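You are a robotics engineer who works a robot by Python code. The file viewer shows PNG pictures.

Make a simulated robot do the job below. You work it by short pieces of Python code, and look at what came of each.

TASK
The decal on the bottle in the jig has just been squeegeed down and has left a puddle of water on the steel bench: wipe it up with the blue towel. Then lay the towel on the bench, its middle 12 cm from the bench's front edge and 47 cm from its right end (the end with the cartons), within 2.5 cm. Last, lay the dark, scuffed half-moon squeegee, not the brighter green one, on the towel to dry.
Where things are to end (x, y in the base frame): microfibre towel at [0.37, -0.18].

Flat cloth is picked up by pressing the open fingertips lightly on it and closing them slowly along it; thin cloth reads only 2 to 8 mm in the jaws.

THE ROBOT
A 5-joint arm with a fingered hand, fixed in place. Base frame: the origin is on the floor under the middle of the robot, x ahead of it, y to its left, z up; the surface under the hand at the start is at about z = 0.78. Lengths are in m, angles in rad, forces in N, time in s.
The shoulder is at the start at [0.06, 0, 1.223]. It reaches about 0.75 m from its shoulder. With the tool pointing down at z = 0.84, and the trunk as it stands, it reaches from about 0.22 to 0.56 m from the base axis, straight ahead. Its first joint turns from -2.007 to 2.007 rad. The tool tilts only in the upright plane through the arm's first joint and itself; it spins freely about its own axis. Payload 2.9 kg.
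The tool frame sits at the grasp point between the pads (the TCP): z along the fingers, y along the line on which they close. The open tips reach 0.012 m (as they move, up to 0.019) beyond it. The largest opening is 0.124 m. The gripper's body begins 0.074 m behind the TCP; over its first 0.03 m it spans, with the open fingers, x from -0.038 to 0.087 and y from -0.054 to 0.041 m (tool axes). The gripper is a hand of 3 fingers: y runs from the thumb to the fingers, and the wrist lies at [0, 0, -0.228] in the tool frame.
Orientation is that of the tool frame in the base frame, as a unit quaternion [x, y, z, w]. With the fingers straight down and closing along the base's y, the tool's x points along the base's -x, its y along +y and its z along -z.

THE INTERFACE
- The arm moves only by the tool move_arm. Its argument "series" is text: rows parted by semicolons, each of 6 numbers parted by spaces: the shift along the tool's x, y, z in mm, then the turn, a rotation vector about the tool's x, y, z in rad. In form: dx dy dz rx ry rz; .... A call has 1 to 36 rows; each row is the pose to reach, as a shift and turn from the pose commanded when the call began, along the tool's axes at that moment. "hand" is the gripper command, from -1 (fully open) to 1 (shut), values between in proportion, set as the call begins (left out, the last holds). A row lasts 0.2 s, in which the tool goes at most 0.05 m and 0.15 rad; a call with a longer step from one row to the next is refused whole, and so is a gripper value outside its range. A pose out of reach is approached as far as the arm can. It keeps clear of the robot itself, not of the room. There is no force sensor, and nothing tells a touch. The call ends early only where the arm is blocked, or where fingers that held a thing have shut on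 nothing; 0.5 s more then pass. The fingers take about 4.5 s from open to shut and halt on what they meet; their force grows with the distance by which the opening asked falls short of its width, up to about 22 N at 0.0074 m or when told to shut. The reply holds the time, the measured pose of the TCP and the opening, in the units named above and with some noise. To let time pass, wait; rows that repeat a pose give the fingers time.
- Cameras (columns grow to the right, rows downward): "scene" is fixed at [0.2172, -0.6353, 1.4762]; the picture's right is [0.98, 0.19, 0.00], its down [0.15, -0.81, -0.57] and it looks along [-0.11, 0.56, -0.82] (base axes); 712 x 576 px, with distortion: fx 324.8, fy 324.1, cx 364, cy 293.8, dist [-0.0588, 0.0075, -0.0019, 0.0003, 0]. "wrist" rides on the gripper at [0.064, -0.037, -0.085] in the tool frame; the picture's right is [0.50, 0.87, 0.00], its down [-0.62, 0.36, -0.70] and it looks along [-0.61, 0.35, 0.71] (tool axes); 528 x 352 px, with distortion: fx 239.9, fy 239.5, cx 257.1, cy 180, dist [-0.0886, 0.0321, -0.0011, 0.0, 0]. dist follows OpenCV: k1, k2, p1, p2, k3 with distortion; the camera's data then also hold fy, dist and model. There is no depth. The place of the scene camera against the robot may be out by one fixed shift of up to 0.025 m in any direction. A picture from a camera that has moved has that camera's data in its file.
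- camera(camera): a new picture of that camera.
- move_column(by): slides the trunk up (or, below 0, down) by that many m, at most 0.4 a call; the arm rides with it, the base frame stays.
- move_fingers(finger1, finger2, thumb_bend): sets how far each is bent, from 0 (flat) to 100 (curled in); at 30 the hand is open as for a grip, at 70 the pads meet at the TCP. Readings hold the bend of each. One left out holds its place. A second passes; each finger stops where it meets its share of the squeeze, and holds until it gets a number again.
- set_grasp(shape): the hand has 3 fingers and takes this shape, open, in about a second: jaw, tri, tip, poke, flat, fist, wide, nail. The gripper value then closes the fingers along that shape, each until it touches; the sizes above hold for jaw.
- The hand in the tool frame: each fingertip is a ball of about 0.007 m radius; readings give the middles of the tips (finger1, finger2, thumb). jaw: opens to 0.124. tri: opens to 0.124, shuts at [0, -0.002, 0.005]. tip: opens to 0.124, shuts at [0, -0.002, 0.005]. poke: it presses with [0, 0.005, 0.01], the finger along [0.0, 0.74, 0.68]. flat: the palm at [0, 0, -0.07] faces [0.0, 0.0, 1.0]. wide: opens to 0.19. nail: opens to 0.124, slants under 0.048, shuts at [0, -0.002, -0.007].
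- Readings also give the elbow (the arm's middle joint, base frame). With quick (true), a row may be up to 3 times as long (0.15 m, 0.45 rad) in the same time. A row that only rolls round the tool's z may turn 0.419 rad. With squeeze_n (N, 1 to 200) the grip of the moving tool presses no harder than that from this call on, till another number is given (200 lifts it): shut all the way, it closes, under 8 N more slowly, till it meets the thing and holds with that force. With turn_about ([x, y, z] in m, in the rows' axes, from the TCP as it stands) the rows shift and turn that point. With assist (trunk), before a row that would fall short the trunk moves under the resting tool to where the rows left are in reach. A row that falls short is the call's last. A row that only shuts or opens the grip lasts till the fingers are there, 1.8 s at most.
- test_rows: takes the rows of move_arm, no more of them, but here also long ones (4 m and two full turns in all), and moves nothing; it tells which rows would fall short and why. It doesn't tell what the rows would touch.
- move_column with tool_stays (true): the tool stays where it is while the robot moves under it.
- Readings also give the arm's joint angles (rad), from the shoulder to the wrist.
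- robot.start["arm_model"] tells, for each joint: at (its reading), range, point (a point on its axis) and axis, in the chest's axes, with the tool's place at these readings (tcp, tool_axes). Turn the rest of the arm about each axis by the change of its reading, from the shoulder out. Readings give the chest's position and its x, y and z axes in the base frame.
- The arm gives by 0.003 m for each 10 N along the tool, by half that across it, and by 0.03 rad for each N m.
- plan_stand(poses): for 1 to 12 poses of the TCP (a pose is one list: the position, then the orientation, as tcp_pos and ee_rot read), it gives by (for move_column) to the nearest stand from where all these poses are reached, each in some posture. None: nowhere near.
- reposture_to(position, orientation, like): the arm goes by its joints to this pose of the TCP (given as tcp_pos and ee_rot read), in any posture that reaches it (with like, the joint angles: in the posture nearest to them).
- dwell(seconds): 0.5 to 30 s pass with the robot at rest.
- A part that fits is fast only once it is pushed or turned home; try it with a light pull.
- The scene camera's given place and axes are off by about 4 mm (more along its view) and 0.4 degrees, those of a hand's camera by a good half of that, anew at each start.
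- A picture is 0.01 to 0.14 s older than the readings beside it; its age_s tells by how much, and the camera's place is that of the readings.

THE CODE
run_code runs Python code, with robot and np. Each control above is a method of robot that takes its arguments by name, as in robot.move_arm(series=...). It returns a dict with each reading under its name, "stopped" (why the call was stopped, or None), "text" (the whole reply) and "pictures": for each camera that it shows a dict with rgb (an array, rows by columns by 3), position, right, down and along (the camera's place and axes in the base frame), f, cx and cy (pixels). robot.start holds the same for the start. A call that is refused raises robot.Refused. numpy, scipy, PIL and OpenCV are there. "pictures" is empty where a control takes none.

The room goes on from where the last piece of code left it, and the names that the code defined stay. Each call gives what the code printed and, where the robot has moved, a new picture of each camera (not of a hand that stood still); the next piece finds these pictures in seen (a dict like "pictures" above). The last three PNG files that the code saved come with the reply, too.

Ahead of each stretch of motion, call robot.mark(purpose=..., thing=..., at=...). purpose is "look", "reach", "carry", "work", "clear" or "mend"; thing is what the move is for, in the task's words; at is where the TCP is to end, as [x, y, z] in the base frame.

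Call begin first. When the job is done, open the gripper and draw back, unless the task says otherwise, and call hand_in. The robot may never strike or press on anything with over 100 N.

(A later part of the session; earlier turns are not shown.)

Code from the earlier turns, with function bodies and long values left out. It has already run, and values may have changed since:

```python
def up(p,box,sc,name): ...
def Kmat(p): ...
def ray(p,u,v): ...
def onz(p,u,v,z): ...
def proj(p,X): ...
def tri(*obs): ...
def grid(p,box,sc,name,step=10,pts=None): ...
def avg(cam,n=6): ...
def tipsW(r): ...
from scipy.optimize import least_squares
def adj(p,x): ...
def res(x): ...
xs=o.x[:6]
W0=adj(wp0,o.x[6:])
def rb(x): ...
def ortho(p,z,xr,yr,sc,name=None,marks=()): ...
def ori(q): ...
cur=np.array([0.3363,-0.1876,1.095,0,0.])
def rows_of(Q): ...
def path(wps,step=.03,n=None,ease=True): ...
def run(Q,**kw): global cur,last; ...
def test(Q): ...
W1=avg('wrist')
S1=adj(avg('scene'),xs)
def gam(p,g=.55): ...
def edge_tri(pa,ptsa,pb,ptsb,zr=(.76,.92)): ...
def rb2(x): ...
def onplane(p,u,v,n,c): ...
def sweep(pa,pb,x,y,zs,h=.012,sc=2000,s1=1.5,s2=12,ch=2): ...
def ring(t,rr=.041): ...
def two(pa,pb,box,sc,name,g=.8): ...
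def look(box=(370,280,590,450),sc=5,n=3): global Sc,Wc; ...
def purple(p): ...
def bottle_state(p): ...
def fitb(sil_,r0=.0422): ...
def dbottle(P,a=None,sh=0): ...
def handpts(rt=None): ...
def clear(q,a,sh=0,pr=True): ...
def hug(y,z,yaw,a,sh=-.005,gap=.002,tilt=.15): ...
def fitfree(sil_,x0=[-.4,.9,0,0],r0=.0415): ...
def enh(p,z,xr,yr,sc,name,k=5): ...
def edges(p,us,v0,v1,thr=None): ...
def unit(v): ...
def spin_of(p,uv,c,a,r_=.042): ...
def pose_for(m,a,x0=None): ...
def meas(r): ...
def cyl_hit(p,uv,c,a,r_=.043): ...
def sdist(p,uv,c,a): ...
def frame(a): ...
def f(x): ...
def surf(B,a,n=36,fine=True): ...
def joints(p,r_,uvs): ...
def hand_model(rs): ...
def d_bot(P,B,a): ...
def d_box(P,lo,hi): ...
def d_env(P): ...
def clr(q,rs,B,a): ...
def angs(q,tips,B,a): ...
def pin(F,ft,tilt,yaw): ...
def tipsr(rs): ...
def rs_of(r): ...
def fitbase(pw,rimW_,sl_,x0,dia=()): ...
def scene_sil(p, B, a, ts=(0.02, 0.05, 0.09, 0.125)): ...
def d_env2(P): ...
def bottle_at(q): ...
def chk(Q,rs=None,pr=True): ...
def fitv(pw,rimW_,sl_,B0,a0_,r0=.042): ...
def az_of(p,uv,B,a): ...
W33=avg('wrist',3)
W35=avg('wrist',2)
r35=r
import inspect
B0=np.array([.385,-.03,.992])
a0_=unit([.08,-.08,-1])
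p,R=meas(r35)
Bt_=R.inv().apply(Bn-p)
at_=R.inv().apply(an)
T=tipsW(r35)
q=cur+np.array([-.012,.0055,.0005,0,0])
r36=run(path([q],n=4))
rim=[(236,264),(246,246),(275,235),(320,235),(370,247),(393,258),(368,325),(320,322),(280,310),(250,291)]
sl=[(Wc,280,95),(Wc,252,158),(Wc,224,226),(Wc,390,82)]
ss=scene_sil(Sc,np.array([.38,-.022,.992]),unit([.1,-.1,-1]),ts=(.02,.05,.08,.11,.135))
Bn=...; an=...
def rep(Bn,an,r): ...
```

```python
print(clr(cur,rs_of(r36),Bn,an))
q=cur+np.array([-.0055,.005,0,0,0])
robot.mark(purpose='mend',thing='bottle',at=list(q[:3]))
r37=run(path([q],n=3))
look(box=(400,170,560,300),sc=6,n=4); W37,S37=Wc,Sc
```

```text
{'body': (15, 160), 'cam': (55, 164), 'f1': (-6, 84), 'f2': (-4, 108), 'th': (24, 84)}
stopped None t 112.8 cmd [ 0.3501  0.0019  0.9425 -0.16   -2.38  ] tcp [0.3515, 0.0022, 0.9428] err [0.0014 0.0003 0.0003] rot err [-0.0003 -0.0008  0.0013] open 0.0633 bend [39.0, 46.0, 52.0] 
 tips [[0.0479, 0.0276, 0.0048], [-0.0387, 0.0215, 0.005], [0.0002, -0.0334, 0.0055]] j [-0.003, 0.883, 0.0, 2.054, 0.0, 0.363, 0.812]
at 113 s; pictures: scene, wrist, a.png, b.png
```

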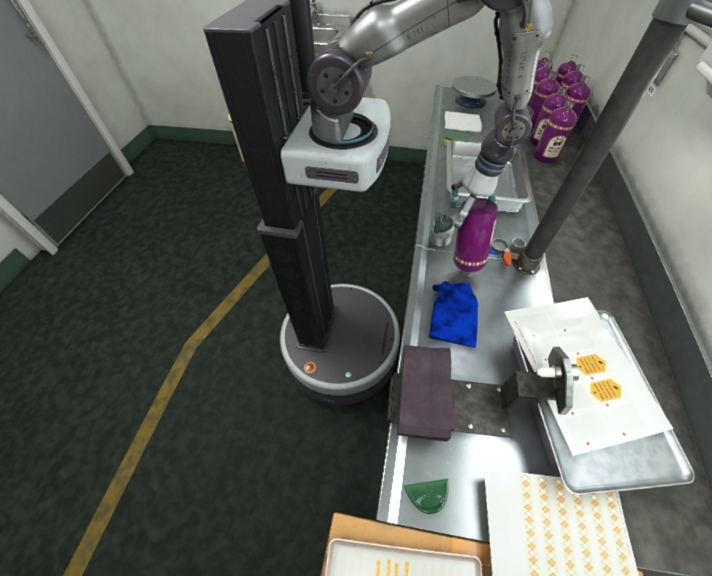

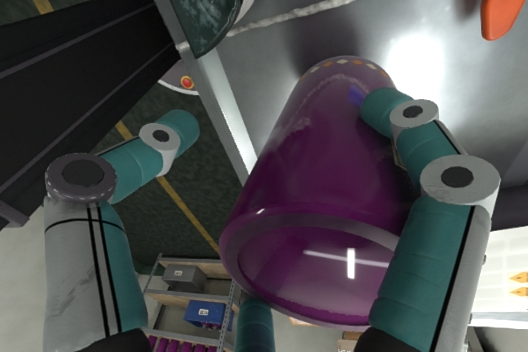

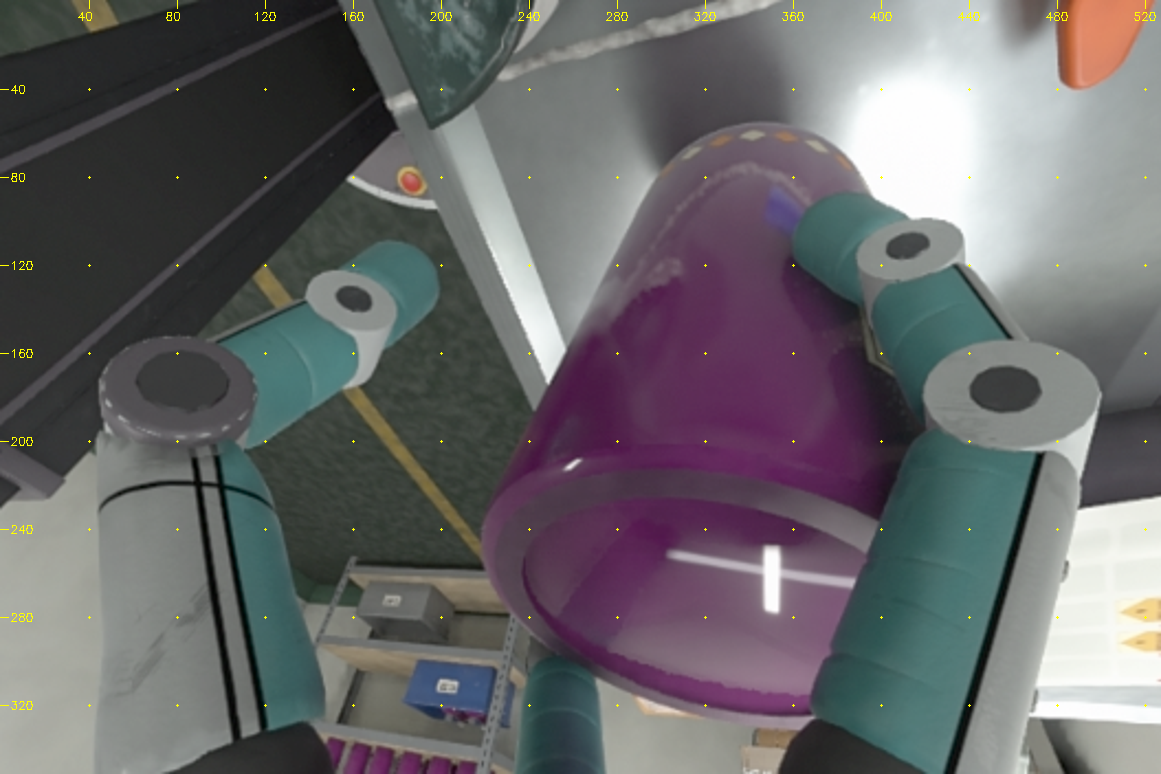

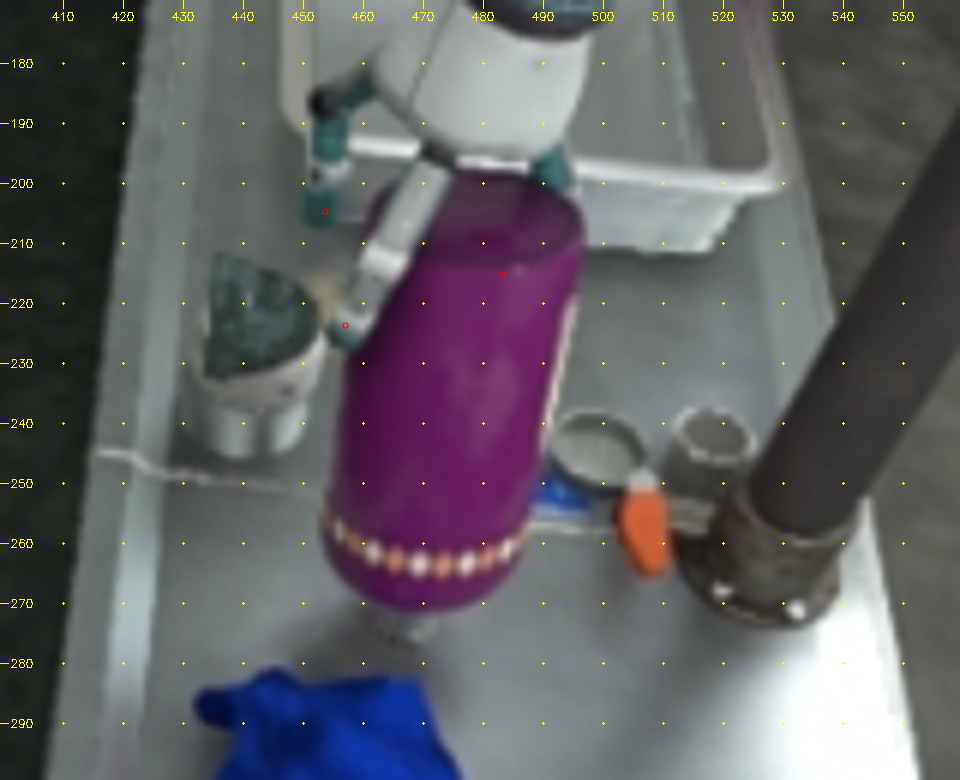

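```python
robot.mark(purpose='mend',thing='bottle',at=list(cur[:3]))
r38=last=robot.move_fingers(finger1=33,finger2=35,thumb_bend=50)
print(r38['bend'],r38['fingertips'],r38['stopped'])
look(box=(400,170,560,300),sc=6,n=4); W38,S38=Wc,Sc
```

```text
[34.0, 35.0, 50.0] [[0.0545, 0.032, 0.0051], [-0.0527, 0.0309, 0.0048], [-0.0004, -0.0329, 0.0028]] None
at 116 s; pictures: scene, wrist, a.png, b.png
```

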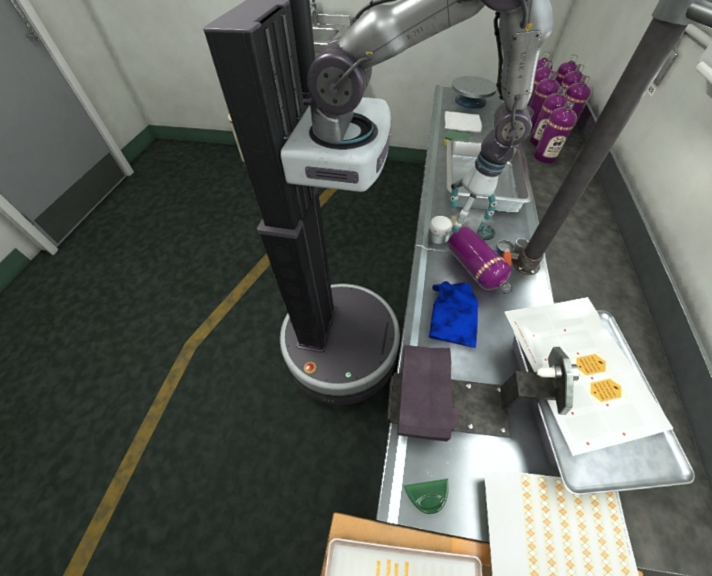

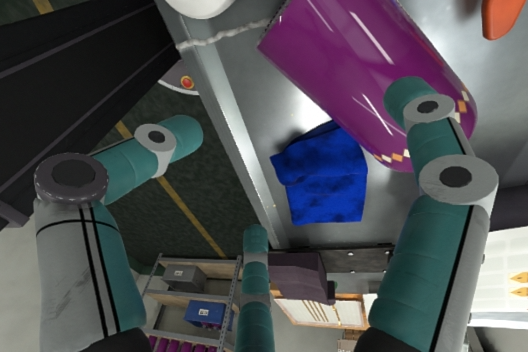

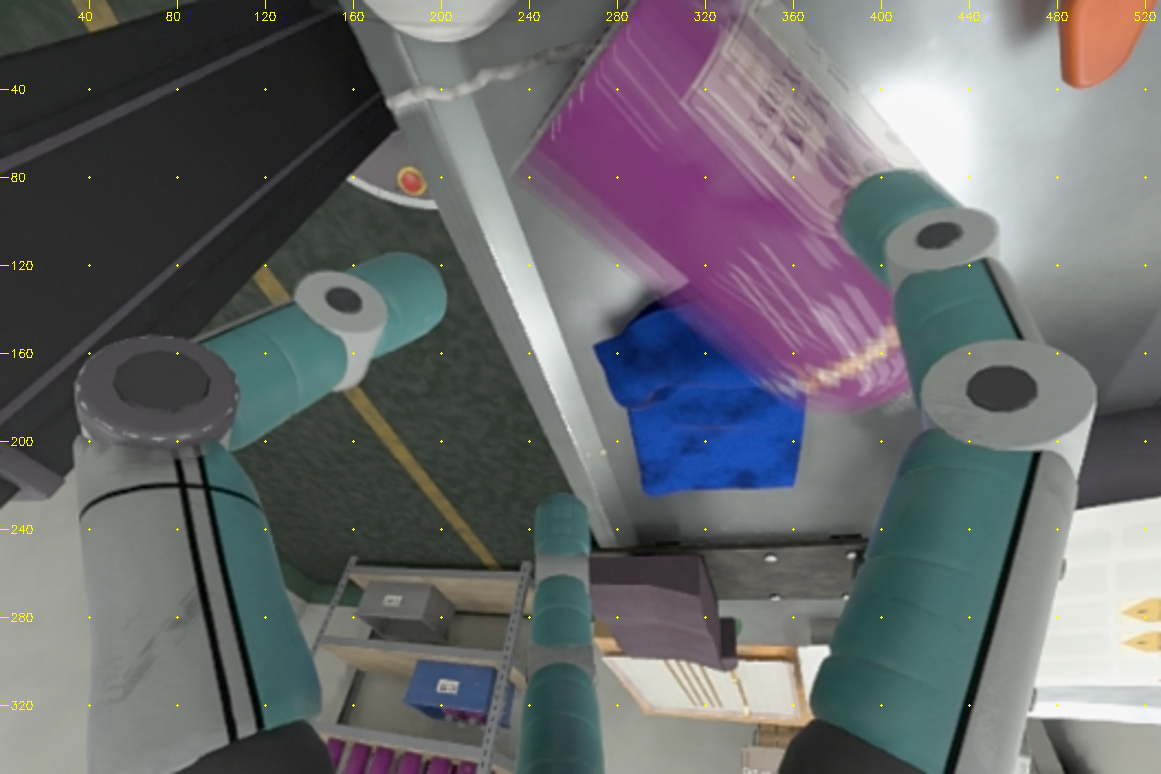

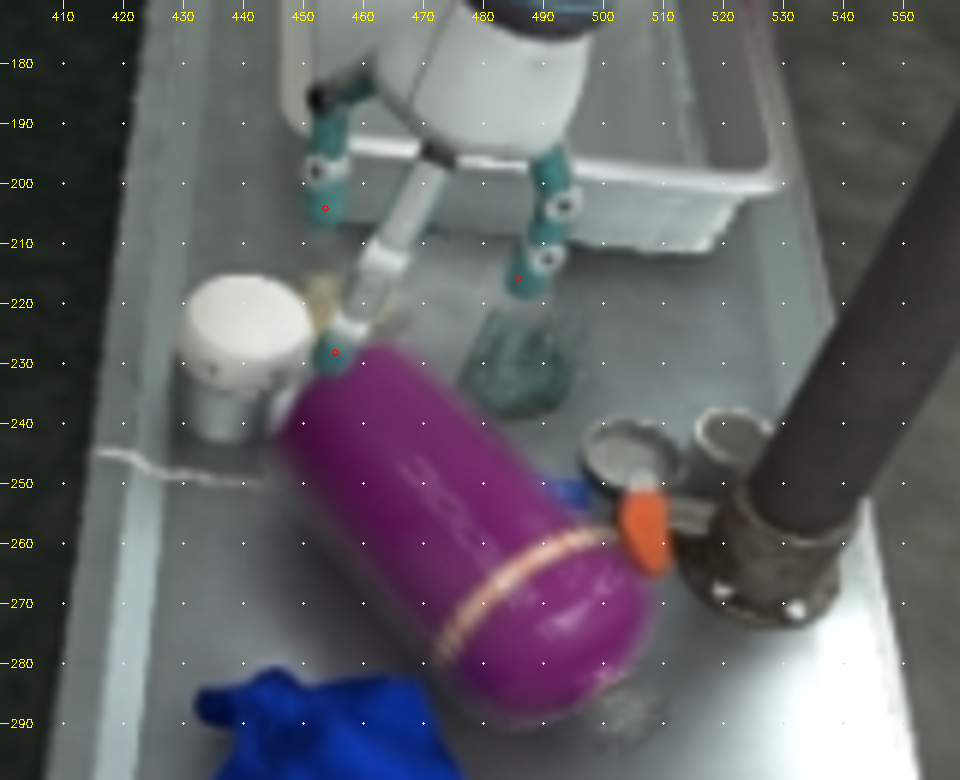

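```python
ra=robot.camera(camera='scene'); rb=robot.camera(camera='wrist'); rc=robot.camera(camera='scene')
print(ra['clock'],rb['clock'],rc['clock'])
Sa=adj(ra['pictures']['scene'],xs); Sb=adj(rc['pictures']['scene'],xs); Wc=rb['pictures']['wrist']
two(Sa,Sb,(400,190,580,330),4,'a.png')
grid(gam(Wc,.7),(0,0,528,352),2.2,'b.png',step=40)
```

```text
Traceback (most recent call last):
  File "code83", line 2, in <module>
    print(ra['clock'],rb['clock'],rc['clock'])
          ~~^^^^^^^^^
KeyError: 'clock'
at 116 s; pictures: none, as the robot has not moved
```

```python
Sa=adj(ra['pictures']['scene'],xs); Sb=adj(rc['pictures']['scene'],xs); Wc=rb['pictures']['wrist']
print(ra['text'],rc['text'])
two(Sa,Sb,(400,190,580,330),4,'a.png')
grid(gam(Wc,.7),(0,0,528,352),2.2,'b.png',step=40)
```

```text
taken taken
at 116 s; pictures: a.png, b.png
```

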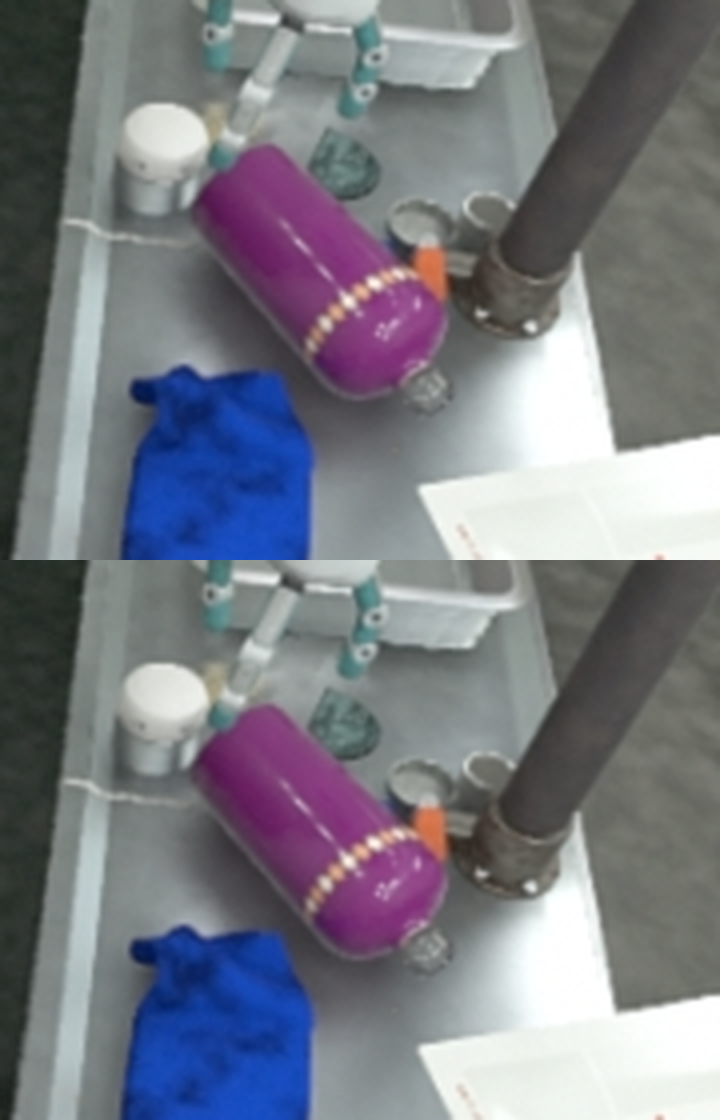

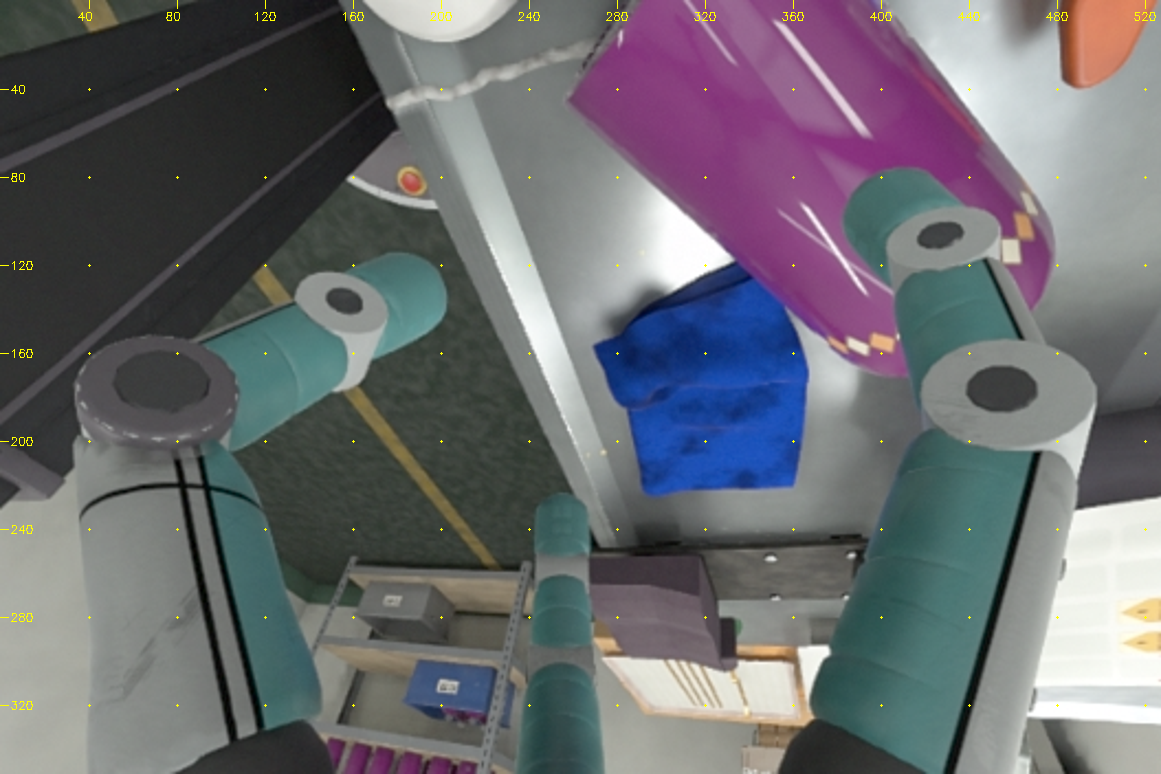

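```python
Wc=W39=avg('wrist',6); Sc=S39=adj(avg('scene',10),xs)
two(S1 if 'position' in S1 else S1,Sc,(410,190,570,310),5,'a.png')
grid(gam(Sc,.8),(410,190,570,310),7,'b.png')
ortho(Sc,.78,(.26,.62),(-.2,.24),2200,'c.png');
```

```text
at 116 s; pictures: a.png, b.png, c.png
```

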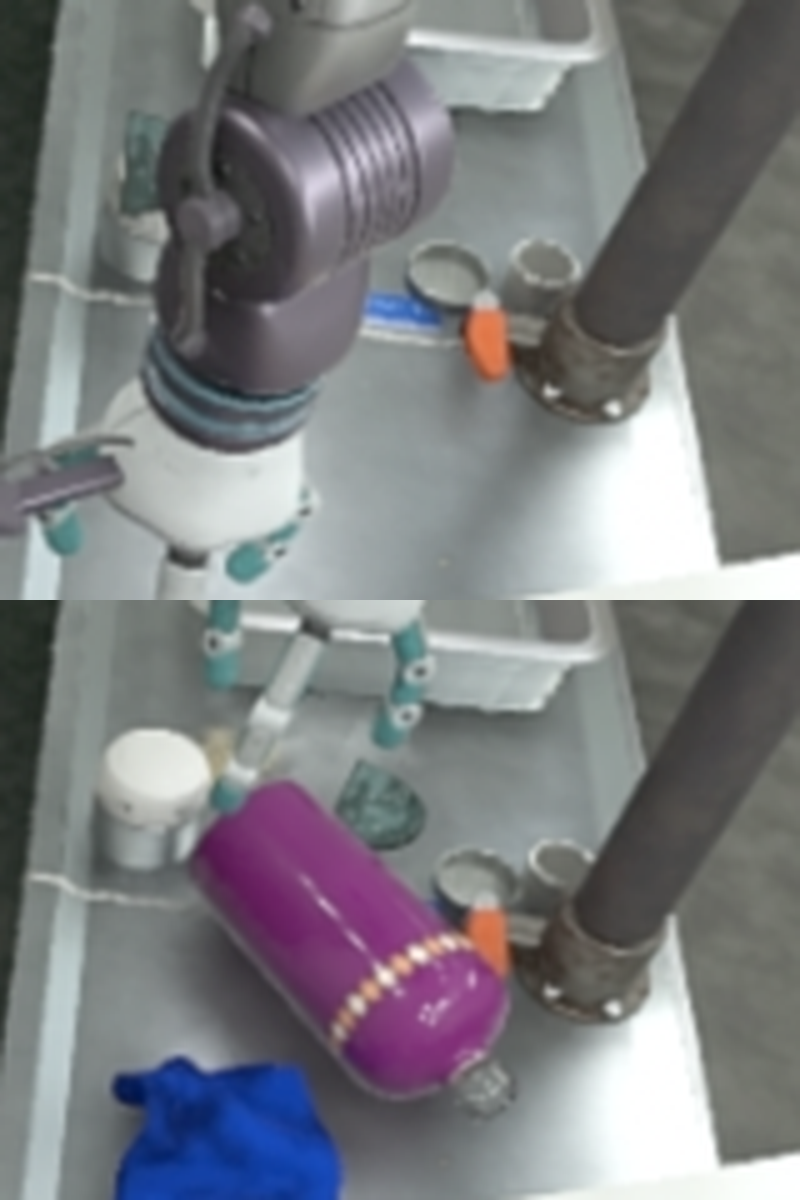

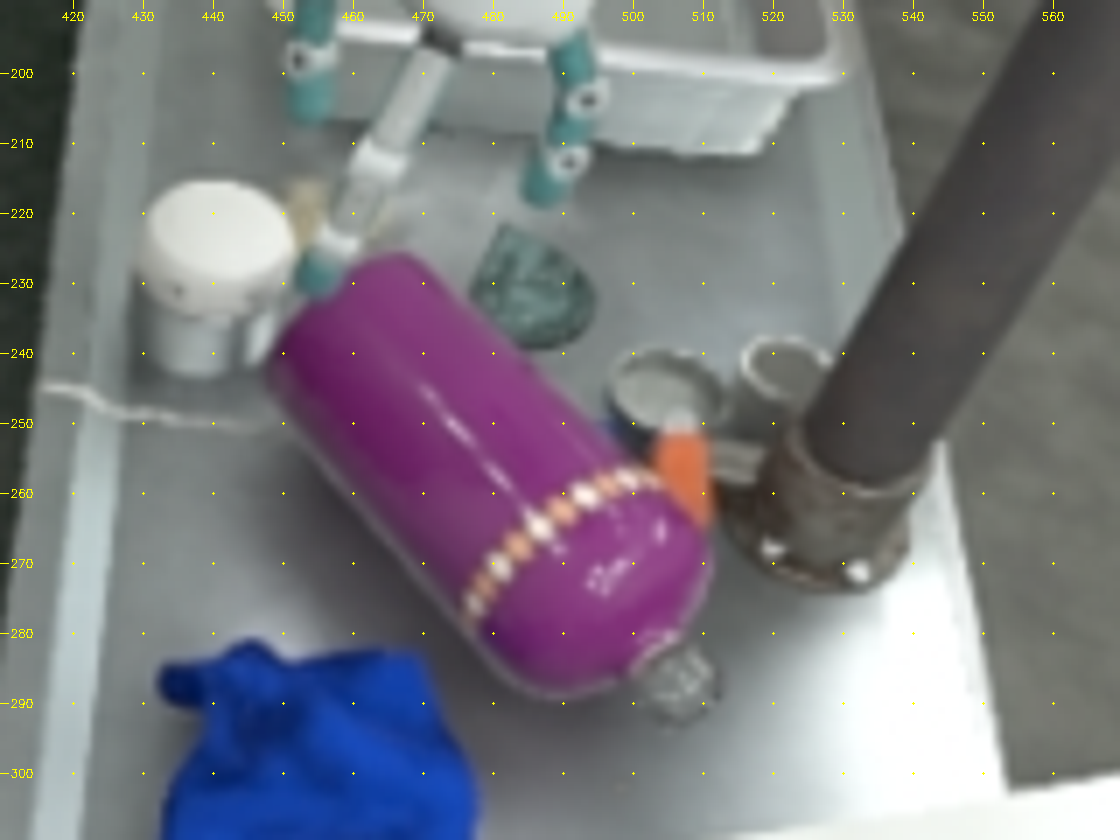

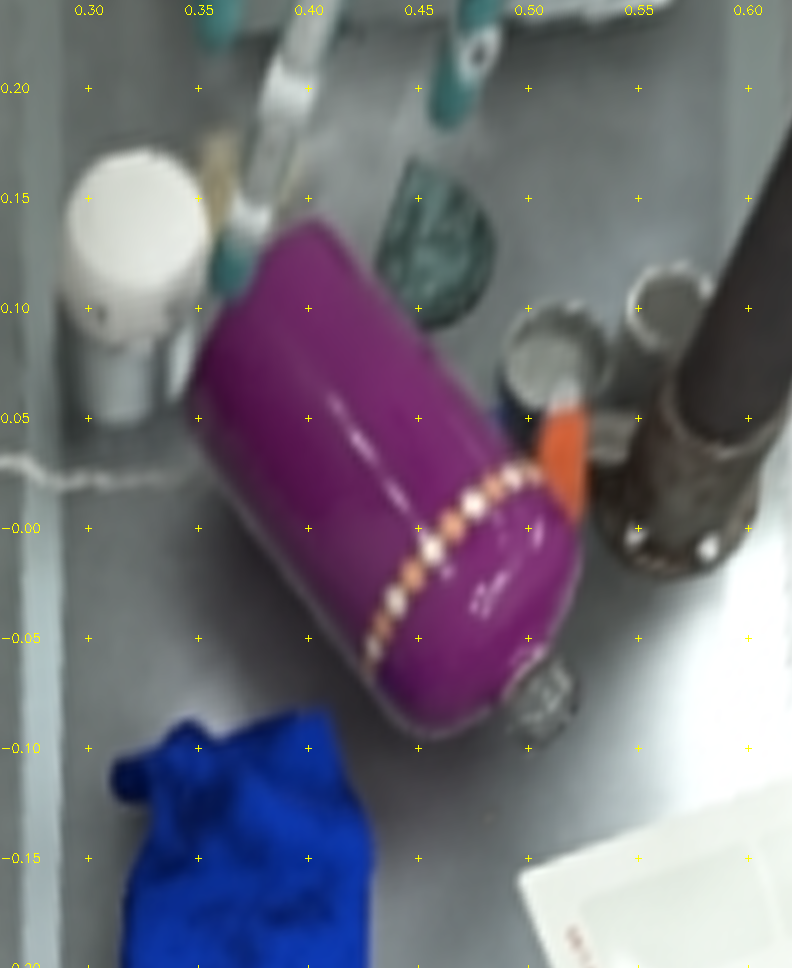

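```python
def fitly(sl,ends,x0):
    def un(x): return np.array([x[0],x[1],x[3]]),np.array([np.cos(x[2]),np.sin(x[2]),0])
    def f(x):
        B,a=un(x); out=[(sdist(p,(u,v),B,a)-.0425)/.001 for p,u,v in sl]
        for p,uv,t in ends:
            o_,d=ray(p,*uv); A=np.stack([d,-a],1); s=np.linalg.lstsq(A,B-o_,rcond=None)[0]; out.append((s[1]-t)/.002)
        return out+[(x[3]-.8215)/.001]
    o_=least_squares(f,x0); B,a=un(o_.x); print(B,np.degrees(o_.x[2]),B+.214*a,o_.fun.round(1)); return B,a
Bl,al=fitly([(W39,262,50),(W39,300,85),(W39,345,125),(W39,412,4),(W39,440,44),(W39,465,83),(S39,456,252),(S39,472,274),(S39,475,232),(S39,492,247)],[(W39,(257,43),.003),(S39,(508,289),.212)],[.37,.05,-.95,.8215])
Bg,ag=fitly([(W38,238,86),(W38,280,119),(W38,372,5),(W38,412,65)],[(W38,(232,78),.003)],[.35,.03,-.95,.8215])
for uv in [(309,46),(345,84),(378,110)]: print('ghost label edge',spin_of(W38,uv,Bg,ag))
nl=np.cross([0,0,1],al); print('rolled',np.degrees(((Bl+.08*al)-(Bg+.08*ag))@nl/.0425))
grid(gam(W39,.7),(200,0,528,220),3.5,'a.png',step=20,pts=surf(Bl,al,24,False))
grid(gam(W38,.7),(200,0,528,220),3.5,'b.png',step=20,pts=surf(Bg,ag,24,False))
```

```text
[0.3679 0.0526 0.8202] -52.97580226651024 [ 0.4967 -0.1183  0.8202] [-0.5  1.   1.5  2.1  1.7  0.4 -5.7  0.8 -6.2 -1.9  0.7 -0.7 -1.3]
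[0.3395 0.0366 0.8257] -45.04961346055864 [ 0.4907 -0.1148  0.8257] [ 1.3  7.3  9.7 -2.3 -0.   4.2]
ghost label edge 26.14874325335101
ghost label edge 17.68228795048621
ghost label edge 15.779856737647222
rolled 28.587188063717463
at 116 s; pictures: a.png, b.png
```

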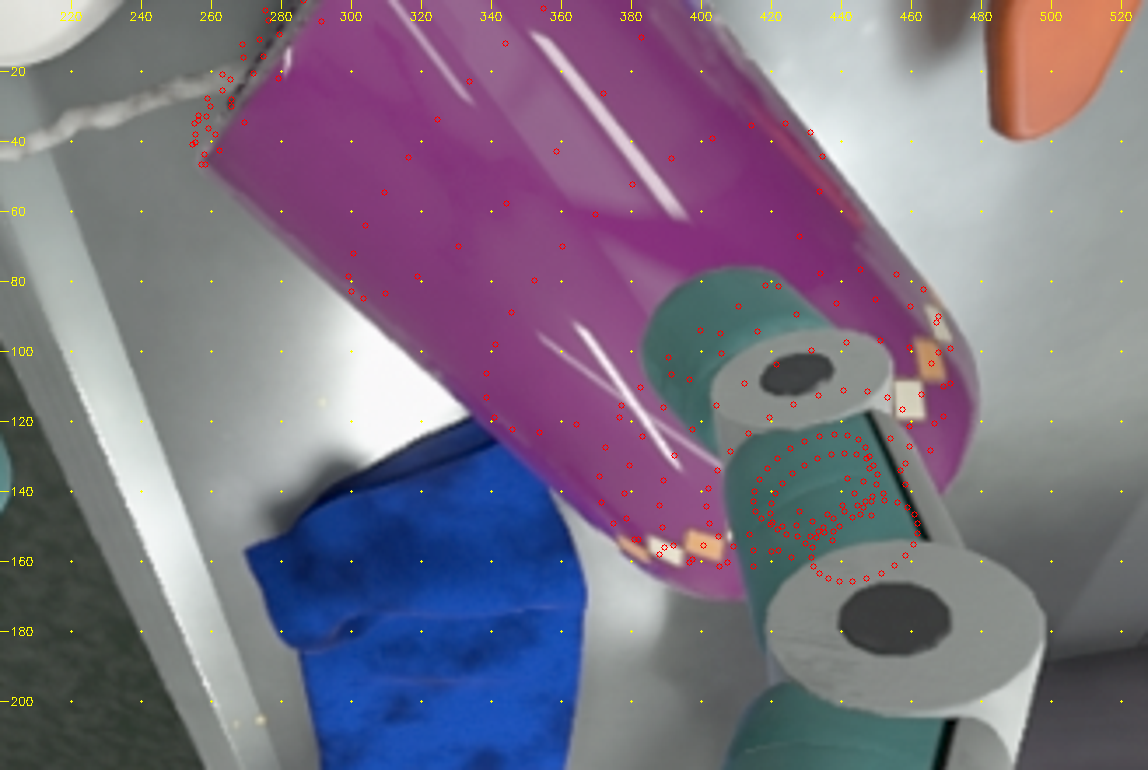

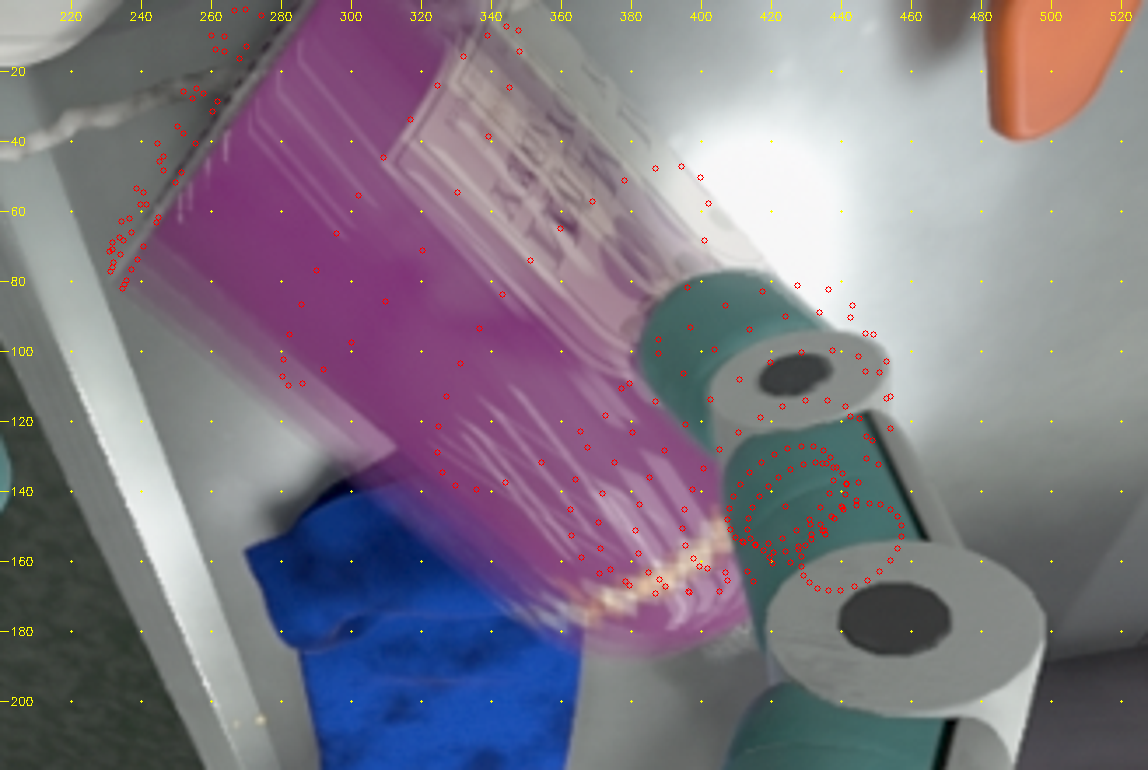

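```python
Bl,al=fitly([(W39,262,50),(W39,300,85),(W39,345,125),(W39,408,3),(W39,440,44),(W39,465,81)],[(W39,(257,43),.003),(S39,(508,289),.212)],[.37,.05,-.95,.8215])
Bg,ag=fitly([(W38,238,84),(W38,280,116),(W38,320,148),(W38,345,169)],[(W38,(232,78),.003)],[.35,.03,-.95,.8215])
for uv in [(309,46),(345,84),(378,110)]: print('ghost label edge',spin_of(W38,uv,Bg,ag))
nl=np.cross([0,0,1],al); print('rolled',np.degrees(((Bl+.08*al)-(Bg+.08*ag))@nl/.0425))
grid(gam(S39,.8),(430,210,550,310),9,'a.png',pts=surf(Bl,al,24,False))
grid(gam(W39,.7),(360,0,490,130),8,'b.png',step=20)
grid(gam(S38,.8),(430,210,550,310),9,'c.png')
print(W39['position'],spin_of(W39,(430,32),Bl,al))
```

```text
[0.3684 0.0528 0.8222] -52.99253397509726 [ 0.4972 -0.1181  0.8222] [-0.7  0.9  1.3  0.1  1.   0.4  0.6 -0.6  0.7]
[0.3429 0.032  0.8215] -53.8528323490118 [ 0.4691 -0.1408  0.8215] [ 0.3 -0.3 -0.3  0.3  0.   0. ]
ghost label edge 32.23576162241586
ghost label edge 30.66482991119352
ghost label edge 35.8289572391363
rolled 45.95163079513688
[0.3845 0.0735 1.0236] 84.95851742529497
at 116 s; pictures: a.png, b.png, c.png
```

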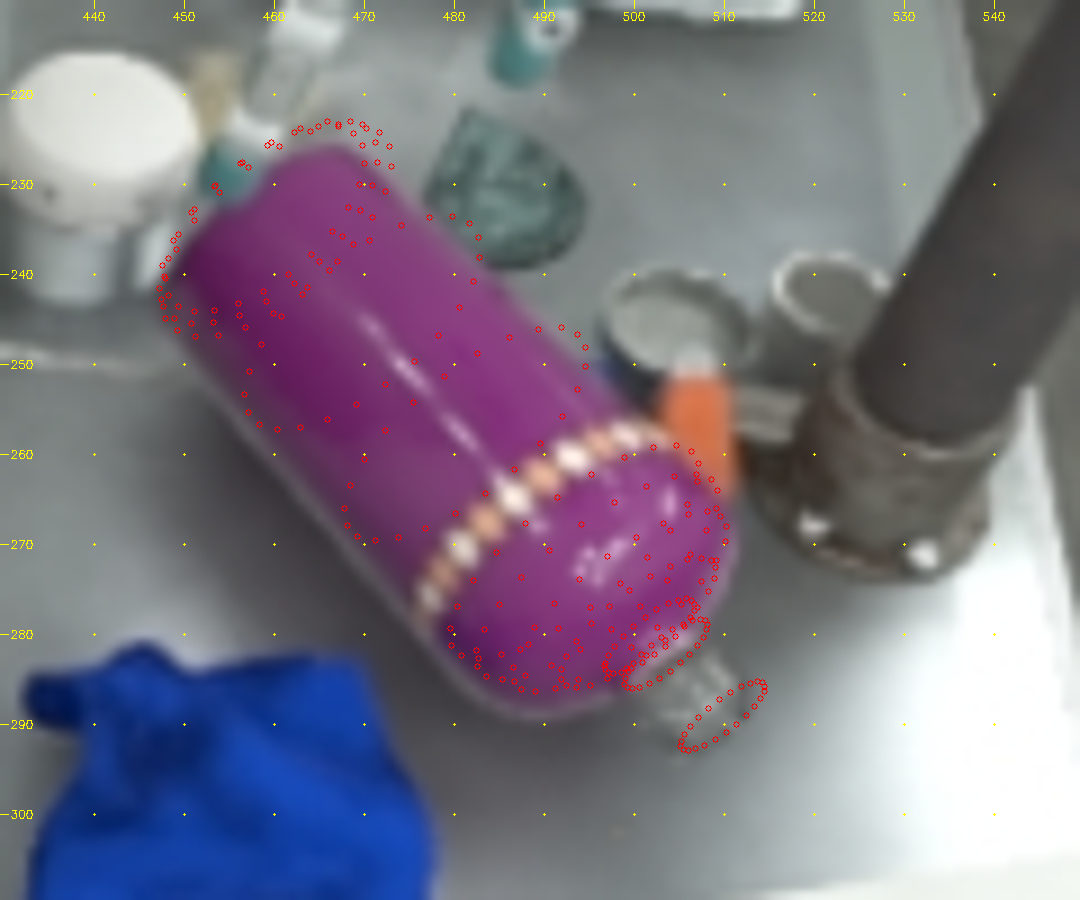

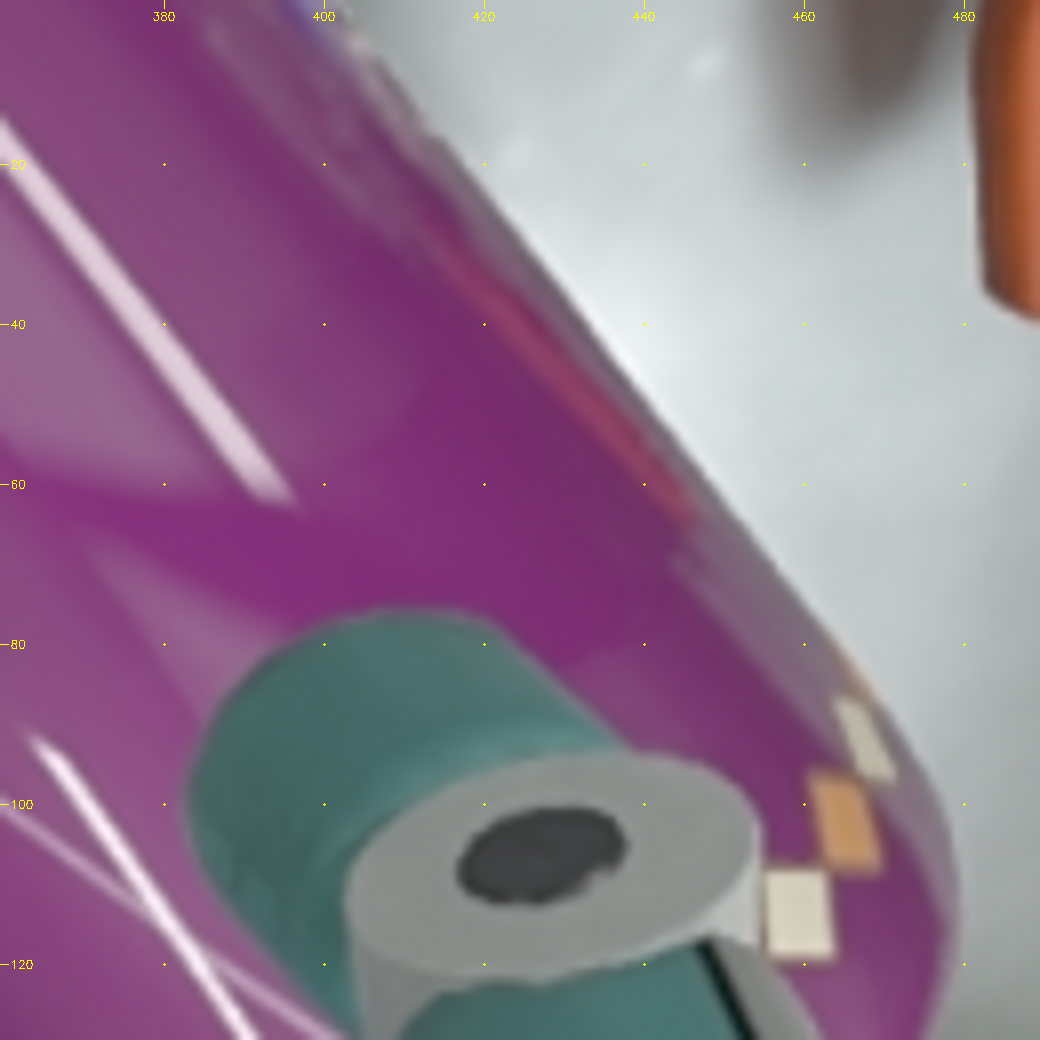

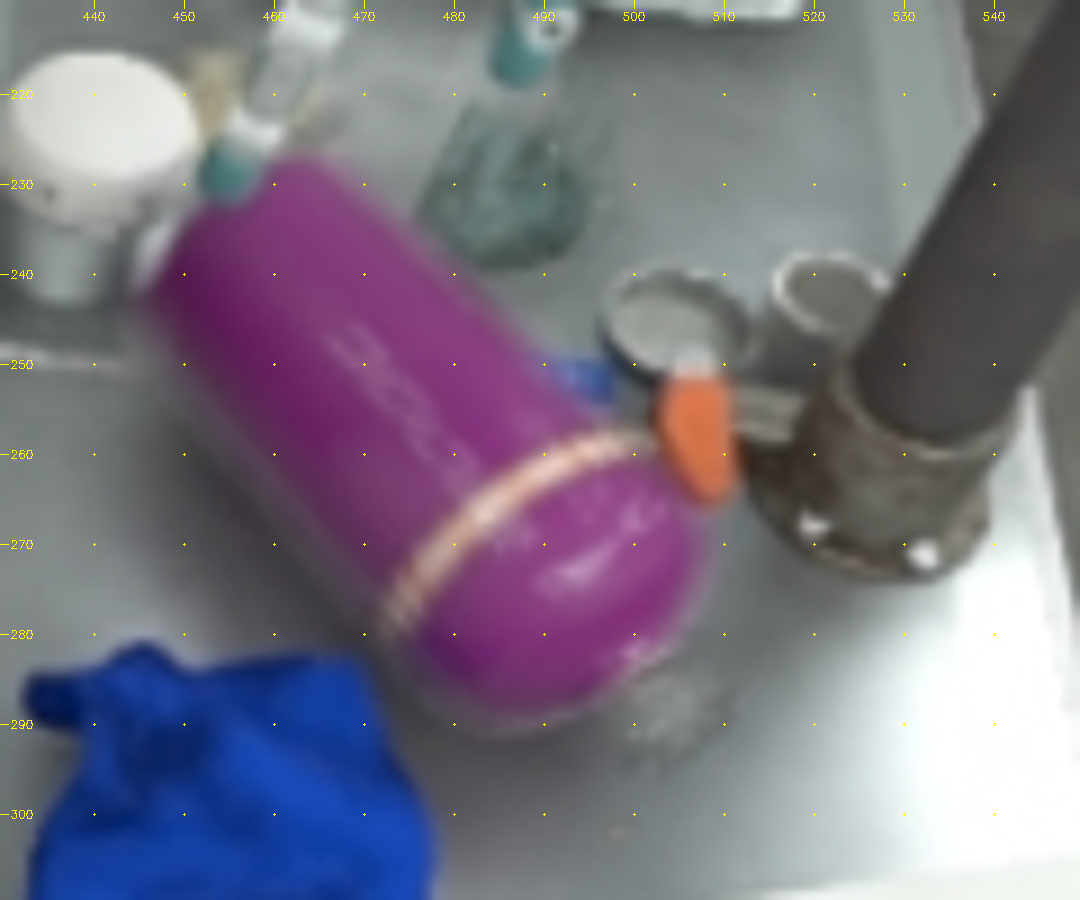

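```python
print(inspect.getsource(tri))
print('sq corner',tri([(W37,195,57),(W35,171,50),(W33,122,21),(S37,434,232.5)]))
print('orange tip',tri([(W37,490,38),(W35,467,29),(S37,508,264)]))
pole=np.array([[.565+.024*np.cos(a),.012+.024*np.sin(a),z] for z in np.arange(.78,1.4,.05) for a in np.linspace(0,6.28,12)])
grid(S39,(400,0,712,300),3.5,'a.png',step=50,pts=pole)
grid(gam(W1,.8),(400,150,528,352),5,'b.png',step=20)
print(W1['position'],W0['position'])
grid(gam(W0,.8),(0,0,528,352),2,'c.png',step=40)
```

```text
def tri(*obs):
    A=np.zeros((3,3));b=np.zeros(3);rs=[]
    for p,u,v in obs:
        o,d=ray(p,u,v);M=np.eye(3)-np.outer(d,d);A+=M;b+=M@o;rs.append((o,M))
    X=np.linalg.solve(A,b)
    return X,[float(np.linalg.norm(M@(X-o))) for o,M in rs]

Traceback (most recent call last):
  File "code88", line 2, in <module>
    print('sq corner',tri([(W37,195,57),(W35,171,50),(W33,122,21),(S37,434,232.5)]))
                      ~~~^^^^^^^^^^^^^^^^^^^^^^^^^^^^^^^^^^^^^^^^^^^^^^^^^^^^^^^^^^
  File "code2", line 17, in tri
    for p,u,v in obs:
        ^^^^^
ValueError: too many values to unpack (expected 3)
at 116 s; pictures: none, as the robot has not moved
```

```python
print('sq corner',tri((W37,195,57),(W35,171,50),(W33,122,21),(S37,434,232.5)))
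print('orange tip',tri((W37,490,38),(W35,467,29),(S37,508,264)))
pole=np.array([[.565+.024*np.cos(a),.012+.024*np.sin(a),z] for z in np.arange(.78,1.4,.05) for a in np.linspace(0,6.28,12)])
grid(S39,(400,0,712,300),3.5,'a.png',step=50,pts=pole)
grid(gam(W1,.8),(400,150,528,352),5,'b.png',step=20)
print(W1['position'],W0['position'])
grid(gam(W0,.8),(0,0,528,352),2,'c.png',step=40)
```

```text
sq corner (array([0.2935, 0.0297, 0.8405]), [0.0018520651008325666, 0.0017669093669161649, 0.0015003336453663417, 0.004050794644003969])
orange tip (array([ 0.5075, -0.0171,  0.8042]), [0.0012199184622832232, 0.0007184094040517877, 0.001278972762585413])
[ 0.2501 -0.2993  0.9939] [ 0.2734 -0.2242  1.178 ]
at 116 s; pictures: a.png, b.png, c.png
```

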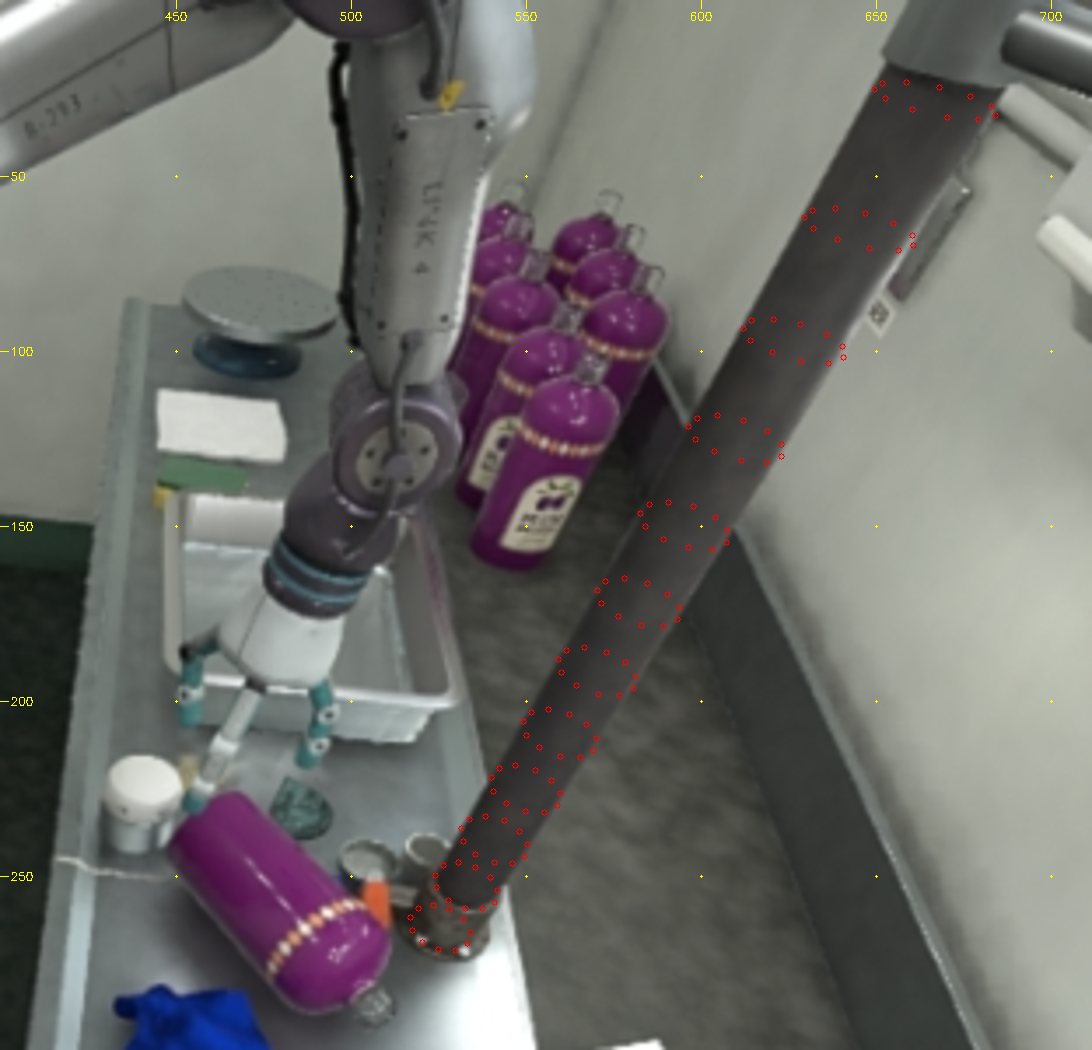

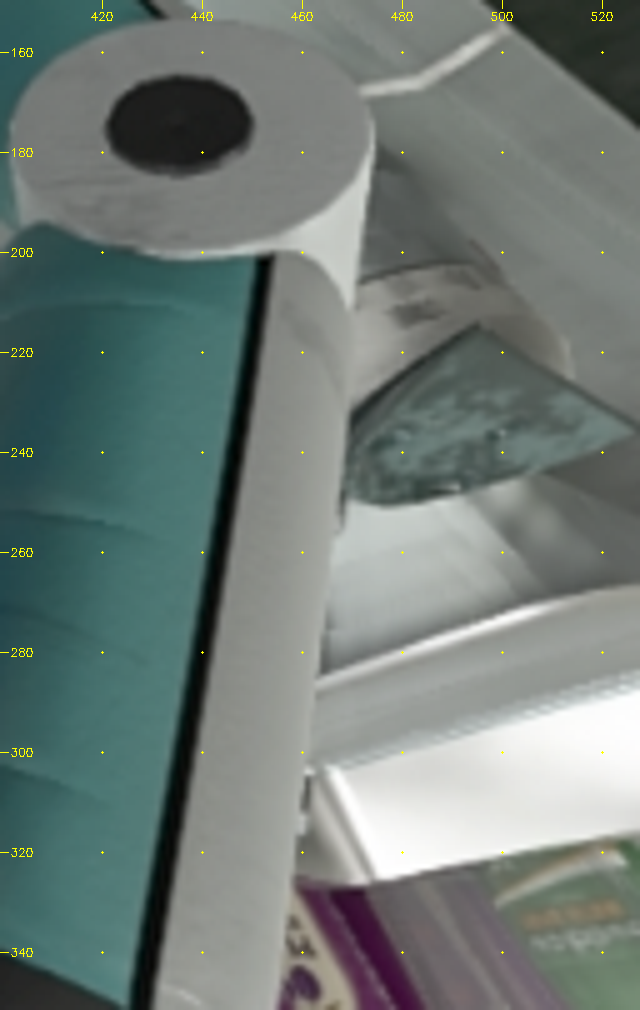

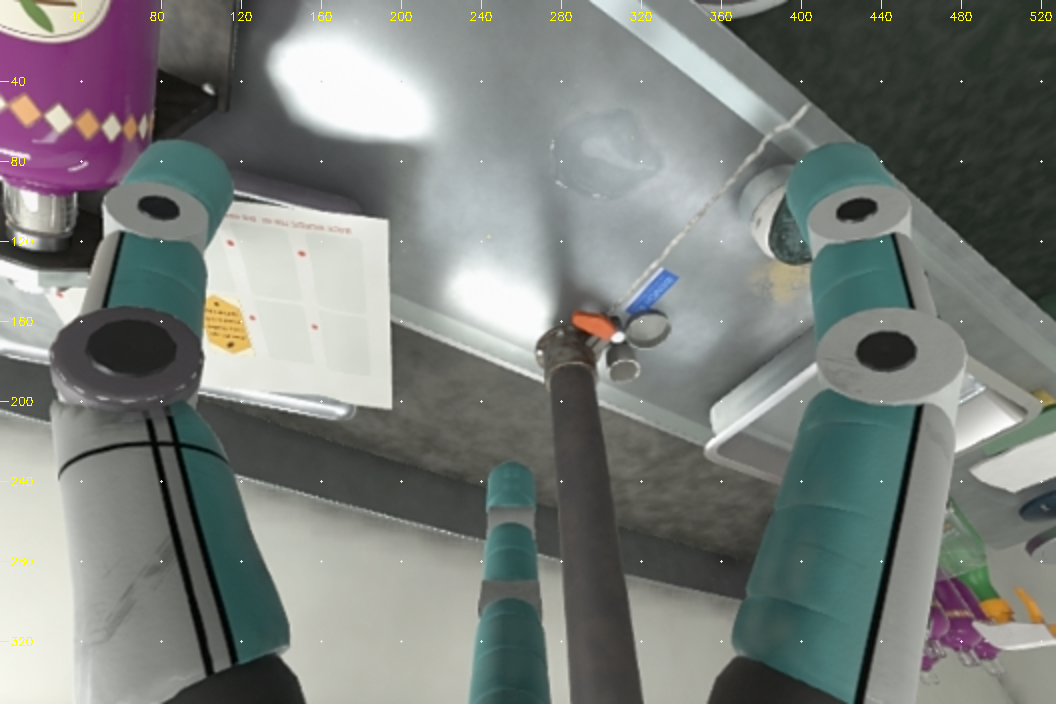

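```python
print('sq corner wrist only',tri((W37,195,57),(W35,171,50),(W33,122,21),(W1,495,214.5)))
top=[(430.5,222),(451.3,224),(440,215.6),(441,229),(433,217.8),(448,218)]
wv=[(168,3),(180,13),(200,18),(218,13),(230,3)]
for z in (.80,.81,.82,.83,.84):
    A=np.array([onz(S39,*uv,z) for uv in top]); Bw=np.array([onz(W39,*uv,z) for uv in wv])
    def cf(P): 
        o=least_squares(lambda x:np.hypot(P[:,0]-x[0],P[:,1]-x[1])-x[2],[.32,.09,.03]); return o.x.round(4)
    print(z,cf(A),cf(Bw),Bw[:,1].min())
print(onz(S39,439,234.5,.779),onz(S39,437,243,.779))
grid(gam(W39,.8),(140,0,300,70),7,'a.png',step=20)
grid(gam(W0,.8),(260,60,440,200),6,'b.png',step=20)
print('lever pivot',tri((W0,309,167.5),(S1,507.3,250.3)),'tip',tri((W0,287,157),(W37,490,38),(S37,508,264)))
```

```text
sq corner wrist only (array([0.2939, 0.0306, 0.8433]), [0.0014695451716097033, 0.0006798985130560893, 0.0013042717166545249, 0.0004644044735159573])
0.8 [0.3194 0.1171 0.0301] [0.3009 0.085  0.0376] 0.04815891074925402
0.81 [0.318  0.1057 0.0297] [0.3046 0.0845 0.036 ] 0.04929223316655035
0.82 [0.3166 0.0943 0.0292] [0.3083 0.084  0.0343] 0.05042555558384666
0.83 [0.3152 0.0829 0.0288] [0.3121 0.0835 0.0326] 0.051558878001143
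0.84 [0.3138 0.0715 0.0283] [0.3158 0.083  0.0309] 0.05269220041843933
[0.3187 0.0861 0.779 ] [0.3146 0.0496 0.779 ]
lever pivot (array([0.5086, 0.036 , 0.8014]), [0.00043545279669238195, 0.00043545279669234287]) tip (array([ 0.5082, -0.018 ,  0.8021]), [0.0026684351434059965, 0.0016431984418604762, 0.0022998889080150845])
at 116 s; pictures: a.png, b.png
```

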